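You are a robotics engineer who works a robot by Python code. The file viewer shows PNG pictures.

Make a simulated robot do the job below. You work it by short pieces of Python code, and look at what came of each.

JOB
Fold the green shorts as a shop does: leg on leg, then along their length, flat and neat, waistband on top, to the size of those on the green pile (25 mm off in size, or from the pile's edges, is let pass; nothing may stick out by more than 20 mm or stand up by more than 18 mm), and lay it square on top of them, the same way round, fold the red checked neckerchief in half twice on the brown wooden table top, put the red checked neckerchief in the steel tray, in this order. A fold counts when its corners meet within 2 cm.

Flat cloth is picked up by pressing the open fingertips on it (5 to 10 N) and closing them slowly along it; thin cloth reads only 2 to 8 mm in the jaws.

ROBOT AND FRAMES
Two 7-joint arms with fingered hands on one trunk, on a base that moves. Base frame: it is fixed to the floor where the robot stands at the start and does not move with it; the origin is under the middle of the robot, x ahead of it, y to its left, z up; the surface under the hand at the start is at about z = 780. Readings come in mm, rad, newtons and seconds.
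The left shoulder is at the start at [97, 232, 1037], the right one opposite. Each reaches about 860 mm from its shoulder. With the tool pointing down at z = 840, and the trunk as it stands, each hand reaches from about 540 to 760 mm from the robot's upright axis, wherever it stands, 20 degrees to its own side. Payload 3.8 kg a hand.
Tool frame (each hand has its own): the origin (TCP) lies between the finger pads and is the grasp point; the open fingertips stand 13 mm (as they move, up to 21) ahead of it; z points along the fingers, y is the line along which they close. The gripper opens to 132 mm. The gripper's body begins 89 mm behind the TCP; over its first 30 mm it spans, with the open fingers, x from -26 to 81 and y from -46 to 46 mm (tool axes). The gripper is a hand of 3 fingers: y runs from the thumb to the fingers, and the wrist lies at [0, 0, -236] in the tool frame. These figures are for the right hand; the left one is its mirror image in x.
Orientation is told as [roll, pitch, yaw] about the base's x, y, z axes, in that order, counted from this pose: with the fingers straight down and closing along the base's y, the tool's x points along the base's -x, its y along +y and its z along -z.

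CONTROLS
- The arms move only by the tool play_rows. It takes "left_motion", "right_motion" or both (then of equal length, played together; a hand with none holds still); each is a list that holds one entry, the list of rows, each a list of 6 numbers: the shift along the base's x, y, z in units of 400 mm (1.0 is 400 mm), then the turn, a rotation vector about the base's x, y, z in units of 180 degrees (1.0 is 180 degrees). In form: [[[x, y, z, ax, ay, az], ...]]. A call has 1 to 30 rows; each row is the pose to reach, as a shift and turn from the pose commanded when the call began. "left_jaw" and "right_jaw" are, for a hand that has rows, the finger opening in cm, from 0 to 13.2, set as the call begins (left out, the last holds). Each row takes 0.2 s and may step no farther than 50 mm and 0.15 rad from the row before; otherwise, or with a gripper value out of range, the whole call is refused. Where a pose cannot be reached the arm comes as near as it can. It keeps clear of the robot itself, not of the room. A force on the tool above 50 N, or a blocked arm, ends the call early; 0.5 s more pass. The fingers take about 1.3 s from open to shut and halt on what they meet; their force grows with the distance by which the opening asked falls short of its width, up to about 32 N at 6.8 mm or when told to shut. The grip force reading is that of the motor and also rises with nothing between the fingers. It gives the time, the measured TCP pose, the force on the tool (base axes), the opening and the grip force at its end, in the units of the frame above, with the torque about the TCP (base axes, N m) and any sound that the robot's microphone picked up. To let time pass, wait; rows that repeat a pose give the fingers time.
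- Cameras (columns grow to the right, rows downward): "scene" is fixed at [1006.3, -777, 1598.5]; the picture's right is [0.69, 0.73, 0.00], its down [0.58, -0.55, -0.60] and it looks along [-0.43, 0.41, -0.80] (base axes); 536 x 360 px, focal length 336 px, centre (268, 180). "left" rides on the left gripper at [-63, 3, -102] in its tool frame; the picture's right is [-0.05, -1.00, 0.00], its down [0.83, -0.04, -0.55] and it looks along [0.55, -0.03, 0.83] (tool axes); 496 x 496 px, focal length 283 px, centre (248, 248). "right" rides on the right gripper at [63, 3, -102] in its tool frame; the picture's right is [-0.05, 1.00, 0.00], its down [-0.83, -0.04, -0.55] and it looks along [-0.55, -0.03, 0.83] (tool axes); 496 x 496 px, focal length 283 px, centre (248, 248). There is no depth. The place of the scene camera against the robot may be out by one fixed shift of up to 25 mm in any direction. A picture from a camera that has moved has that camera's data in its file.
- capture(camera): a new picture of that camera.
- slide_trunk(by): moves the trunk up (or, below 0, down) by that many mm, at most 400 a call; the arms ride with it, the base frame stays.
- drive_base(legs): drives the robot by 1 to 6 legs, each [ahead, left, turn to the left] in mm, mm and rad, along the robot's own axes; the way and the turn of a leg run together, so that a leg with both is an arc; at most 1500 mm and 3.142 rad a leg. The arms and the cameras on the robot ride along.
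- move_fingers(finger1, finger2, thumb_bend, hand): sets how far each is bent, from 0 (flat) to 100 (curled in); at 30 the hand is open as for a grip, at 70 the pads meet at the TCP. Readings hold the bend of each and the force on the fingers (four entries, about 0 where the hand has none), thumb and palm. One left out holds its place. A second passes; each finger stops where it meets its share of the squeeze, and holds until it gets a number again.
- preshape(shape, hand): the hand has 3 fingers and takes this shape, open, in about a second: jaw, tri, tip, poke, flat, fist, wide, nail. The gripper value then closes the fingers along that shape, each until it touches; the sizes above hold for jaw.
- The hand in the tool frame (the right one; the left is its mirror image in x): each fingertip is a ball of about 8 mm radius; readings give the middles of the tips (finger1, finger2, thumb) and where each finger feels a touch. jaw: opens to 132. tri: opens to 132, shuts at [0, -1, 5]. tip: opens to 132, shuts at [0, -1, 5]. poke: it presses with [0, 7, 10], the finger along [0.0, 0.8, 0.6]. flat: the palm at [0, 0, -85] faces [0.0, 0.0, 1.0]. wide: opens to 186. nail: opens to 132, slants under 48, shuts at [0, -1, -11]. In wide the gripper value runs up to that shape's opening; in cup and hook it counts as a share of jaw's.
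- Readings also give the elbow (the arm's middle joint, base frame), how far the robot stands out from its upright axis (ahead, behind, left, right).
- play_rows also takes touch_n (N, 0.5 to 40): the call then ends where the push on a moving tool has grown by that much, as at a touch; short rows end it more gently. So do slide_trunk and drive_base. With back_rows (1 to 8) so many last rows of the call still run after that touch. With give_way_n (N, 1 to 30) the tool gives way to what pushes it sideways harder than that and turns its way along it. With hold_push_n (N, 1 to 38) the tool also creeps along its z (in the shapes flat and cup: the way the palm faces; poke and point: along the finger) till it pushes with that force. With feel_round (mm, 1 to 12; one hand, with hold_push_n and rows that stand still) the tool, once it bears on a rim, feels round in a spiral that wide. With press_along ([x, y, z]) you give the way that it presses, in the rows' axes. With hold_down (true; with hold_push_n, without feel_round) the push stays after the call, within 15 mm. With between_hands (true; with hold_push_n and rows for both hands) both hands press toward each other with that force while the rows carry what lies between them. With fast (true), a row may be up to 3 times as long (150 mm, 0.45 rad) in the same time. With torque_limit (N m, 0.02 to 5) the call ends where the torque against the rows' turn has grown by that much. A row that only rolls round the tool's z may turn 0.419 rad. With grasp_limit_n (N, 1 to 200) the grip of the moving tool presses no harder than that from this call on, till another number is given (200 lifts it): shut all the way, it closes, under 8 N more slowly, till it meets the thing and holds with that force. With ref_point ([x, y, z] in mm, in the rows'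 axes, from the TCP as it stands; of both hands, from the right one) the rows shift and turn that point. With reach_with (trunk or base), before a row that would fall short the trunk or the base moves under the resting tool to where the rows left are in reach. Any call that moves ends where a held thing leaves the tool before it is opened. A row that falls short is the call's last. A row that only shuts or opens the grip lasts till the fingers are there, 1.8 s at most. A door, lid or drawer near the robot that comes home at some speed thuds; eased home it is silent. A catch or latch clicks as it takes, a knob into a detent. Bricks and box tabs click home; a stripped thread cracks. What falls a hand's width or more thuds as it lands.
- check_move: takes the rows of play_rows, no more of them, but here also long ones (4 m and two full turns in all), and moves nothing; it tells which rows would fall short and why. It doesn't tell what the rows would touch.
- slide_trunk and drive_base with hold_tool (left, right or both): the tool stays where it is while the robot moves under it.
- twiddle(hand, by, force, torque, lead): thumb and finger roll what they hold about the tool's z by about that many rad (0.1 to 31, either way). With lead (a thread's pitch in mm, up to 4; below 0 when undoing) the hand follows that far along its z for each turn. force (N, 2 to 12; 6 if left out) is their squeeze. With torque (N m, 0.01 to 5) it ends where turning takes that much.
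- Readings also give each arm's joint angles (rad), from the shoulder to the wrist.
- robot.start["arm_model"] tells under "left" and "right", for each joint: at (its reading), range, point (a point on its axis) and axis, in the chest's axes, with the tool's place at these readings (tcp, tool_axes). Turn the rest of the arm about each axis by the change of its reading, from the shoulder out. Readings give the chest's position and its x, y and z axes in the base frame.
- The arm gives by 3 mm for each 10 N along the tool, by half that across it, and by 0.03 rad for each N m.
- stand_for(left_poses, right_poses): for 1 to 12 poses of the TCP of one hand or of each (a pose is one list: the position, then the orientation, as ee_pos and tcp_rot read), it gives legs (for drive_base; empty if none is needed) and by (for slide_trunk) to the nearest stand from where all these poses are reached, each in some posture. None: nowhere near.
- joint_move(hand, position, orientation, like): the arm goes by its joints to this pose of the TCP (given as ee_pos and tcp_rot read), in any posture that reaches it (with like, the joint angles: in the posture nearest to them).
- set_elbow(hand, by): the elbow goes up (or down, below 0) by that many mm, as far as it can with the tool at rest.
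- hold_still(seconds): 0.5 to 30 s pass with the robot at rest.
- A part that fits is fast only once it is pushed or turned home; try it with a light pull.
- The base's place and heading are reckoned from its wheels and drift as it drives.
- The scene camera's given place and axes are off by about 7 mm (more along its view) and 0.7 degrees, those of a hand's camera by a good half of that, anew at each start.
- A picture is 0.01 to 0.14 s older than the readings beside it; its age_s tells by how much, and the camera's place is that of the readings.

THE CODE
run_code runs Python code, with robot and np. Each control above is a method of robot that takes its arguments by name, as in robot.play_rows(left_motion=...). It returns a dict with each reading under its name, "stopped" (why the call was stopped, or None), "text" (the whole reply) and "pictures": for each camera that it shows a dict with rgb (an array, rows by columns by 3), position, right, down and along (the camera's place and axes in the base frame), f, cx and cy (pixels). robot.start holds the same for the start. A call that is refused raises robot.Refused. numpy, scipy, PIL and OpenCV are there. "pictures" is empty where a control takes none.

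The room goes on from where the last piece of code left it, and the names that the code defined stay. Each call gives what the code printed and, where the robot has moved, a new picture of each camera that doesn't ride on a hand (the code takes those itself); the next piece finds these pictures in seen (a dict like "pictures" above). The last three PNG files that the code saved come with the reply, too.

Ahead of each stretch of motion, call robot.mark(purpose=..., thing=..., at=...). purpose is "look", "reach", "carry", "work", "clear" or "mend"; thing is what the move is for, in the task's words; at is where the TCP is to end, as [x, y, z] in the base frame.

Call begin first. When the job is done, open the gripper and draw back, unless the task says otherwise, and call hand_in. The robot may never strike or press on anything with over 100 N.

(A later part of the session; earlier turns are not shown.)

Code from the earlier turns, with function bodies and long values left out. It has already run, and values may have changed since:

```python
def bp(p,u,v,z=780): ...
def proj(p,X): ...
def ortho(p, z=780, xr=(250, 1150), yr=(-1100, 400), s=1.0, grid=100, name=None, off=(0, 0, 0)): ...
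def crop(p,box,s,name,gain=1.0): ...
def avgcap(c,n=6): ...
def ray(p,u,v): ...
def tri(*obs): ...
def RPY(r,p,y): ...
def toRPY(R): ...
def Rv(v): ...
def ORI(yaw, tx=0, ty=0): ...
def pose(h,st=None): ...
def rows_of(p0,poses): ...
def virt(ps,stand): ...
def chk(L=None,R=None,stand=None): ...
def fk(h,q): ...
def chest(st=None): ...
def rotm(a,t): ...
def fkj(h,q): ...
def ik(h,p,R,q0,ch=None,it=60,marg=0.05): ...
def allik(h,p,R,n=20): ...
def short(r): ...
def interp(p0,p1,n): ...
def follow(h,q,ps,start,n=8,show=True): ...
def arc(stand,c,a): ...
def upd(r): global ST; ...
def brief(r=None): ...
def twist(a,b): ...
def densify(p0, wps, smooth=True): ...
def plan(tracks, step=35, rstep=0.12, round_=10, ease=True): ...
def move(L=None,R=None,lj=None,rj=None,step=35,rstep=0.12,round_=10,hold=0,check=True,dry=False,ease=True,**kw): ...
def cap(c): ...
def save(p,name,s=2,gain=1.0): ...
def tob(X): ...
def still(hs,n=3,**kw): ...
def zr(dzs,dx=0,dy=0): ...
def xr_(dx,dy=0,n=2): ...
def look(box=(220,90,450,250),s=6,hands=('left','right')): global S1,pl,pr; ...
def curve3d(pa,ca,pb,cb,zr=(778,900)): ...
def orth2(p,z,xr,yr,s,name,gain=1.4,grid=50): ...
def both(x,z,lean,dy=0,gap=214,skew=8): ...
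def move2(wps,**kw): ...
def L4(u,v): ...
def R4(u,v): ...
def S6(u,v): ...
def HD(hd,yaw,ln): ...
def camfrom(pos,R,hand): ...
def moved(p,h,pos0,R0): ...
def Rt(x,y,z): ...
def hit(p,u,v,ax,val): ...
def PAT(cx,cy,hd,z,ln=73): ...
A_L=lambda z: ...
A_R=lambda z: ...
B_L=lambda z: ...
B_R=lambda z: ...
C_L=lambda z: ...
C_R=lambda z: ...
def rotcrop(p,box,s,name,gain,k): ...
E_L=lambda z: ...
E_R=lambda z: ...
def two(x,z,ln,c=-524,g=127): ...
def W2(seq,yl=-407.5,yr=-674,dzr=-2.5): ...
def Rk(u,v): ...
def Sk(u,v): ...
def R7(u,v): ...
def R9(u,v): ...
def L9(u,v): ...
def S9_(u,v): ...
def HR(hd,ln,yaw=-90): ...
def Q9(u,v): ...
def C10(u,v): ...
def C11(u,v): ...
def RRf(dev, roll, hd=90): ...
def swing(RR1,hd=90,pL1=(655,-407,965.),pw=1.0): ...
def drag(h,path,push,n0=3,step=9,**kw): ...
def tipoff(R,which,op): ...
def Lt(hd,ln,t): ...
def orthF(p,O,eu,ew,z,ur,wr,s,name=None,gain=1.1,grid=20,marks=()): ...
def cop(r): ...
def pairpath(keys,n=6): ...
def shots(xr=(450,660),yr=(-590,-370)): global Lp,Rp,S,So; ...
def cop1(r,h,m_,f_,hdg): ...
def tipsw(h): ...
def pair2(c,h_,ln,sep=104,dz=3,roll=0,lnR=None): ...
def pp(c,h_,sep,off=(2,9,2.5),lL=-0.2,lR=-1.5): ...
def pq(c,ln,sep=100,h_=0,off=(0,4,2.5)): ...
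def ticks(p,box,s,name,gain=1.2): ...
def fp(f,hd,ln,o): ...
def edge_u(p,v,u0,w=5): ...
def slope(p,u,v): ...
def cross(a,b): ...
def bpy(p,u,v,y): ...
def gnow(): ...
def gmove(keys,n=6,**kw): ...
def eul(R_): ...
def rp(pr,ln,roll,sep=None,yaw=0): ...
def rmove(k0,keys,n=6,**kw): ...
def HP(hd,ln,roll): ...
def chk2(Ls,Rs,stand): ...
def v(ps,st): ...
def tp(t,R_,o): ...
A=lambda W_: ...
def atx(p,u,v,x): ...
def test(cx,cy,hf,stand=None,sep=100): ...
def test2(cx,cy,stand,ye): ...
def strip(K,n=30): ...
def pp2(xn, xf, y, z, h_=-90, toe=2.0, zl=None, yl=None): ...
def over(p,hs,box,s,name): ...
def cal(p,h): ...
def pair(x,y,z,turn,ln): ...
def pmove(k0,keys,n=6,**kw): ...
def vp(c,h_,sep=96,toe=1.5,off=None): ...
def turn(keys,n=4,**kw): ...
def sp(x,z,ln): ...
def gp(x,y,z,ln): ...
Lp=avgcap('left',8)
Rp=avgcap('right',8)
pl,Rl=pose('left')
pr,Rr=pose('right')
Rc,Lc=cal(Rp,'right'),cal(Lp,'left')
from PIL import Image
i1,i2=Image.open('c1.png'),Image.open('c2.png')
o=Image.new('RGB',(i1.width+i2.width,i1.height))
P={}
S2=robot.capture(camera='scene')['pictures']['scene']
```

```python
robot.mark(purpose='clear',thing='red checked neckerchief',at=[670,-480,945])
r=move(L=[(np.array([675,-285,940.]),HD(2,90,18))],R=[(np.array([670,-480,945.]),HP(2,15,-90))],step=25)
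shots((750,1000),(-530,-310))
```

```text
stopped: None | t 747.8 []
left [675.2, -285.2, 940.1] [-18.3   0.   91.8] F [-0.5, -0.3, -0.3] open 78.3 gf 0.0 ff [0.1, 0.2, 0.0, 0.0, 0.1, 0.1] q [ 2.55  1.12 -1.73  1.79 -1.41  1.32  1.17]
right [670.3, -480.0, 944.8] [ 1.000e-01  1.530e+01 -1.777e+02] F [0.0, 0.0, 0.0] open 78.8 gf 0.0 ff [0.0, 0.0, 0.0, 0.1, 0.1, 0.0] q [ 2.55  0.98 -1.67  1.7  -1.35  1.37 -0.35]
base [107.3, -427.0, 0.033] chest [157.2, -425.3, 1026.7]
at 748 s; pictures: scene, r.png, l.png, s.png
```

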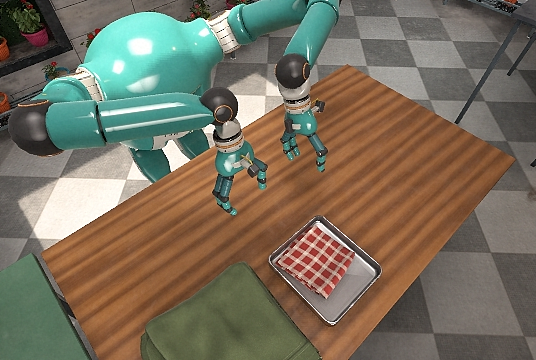

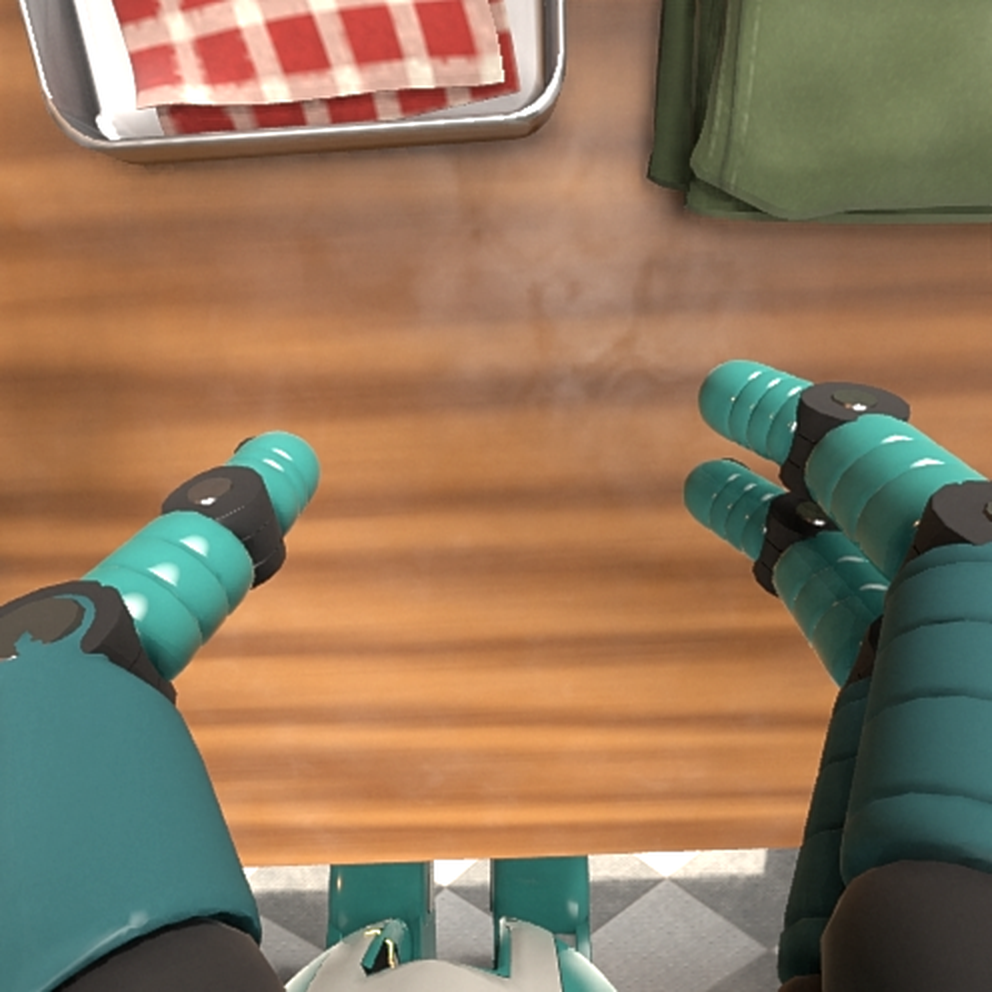

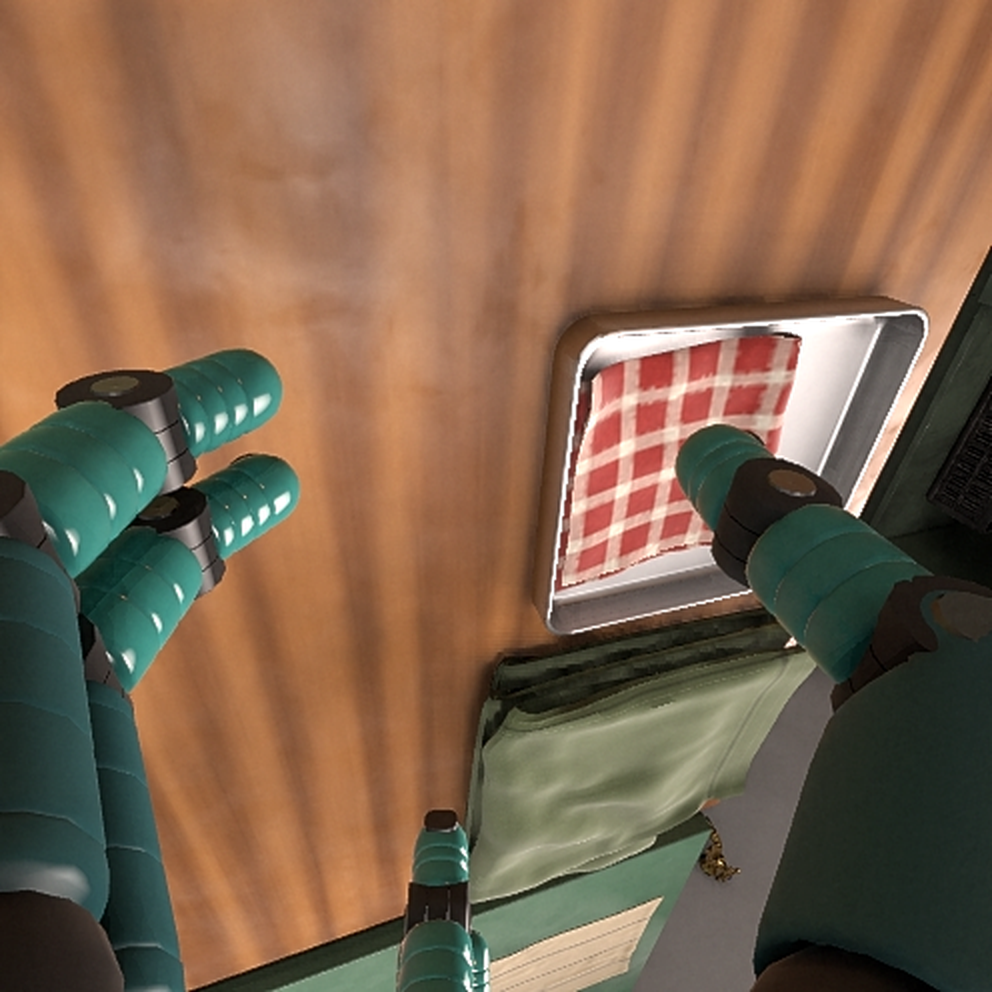

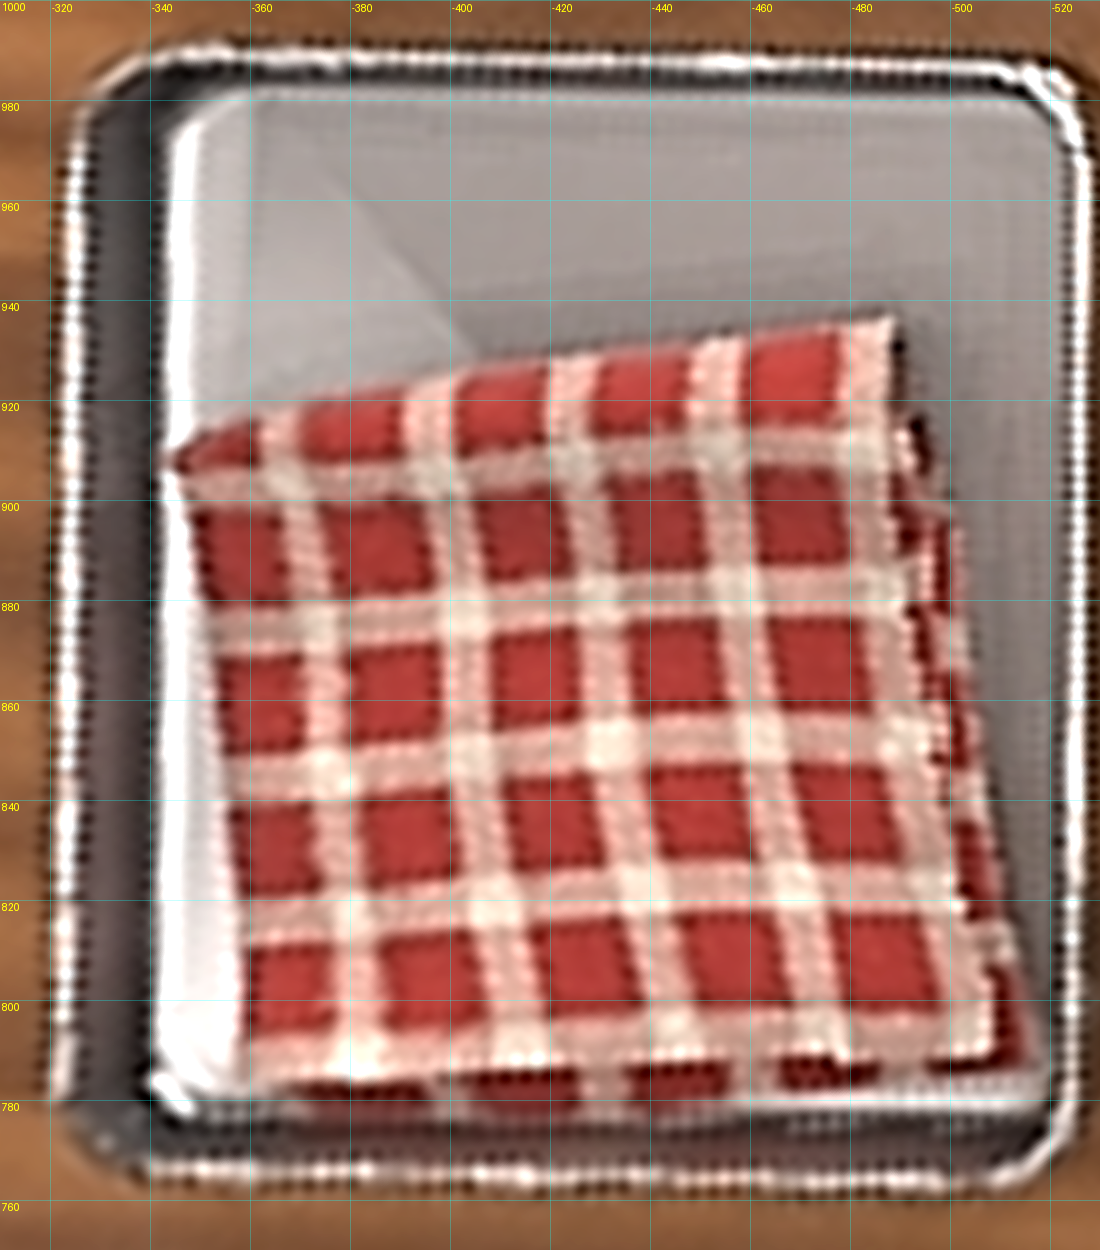

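Request:
hand_in()

```text
Handed in.
```

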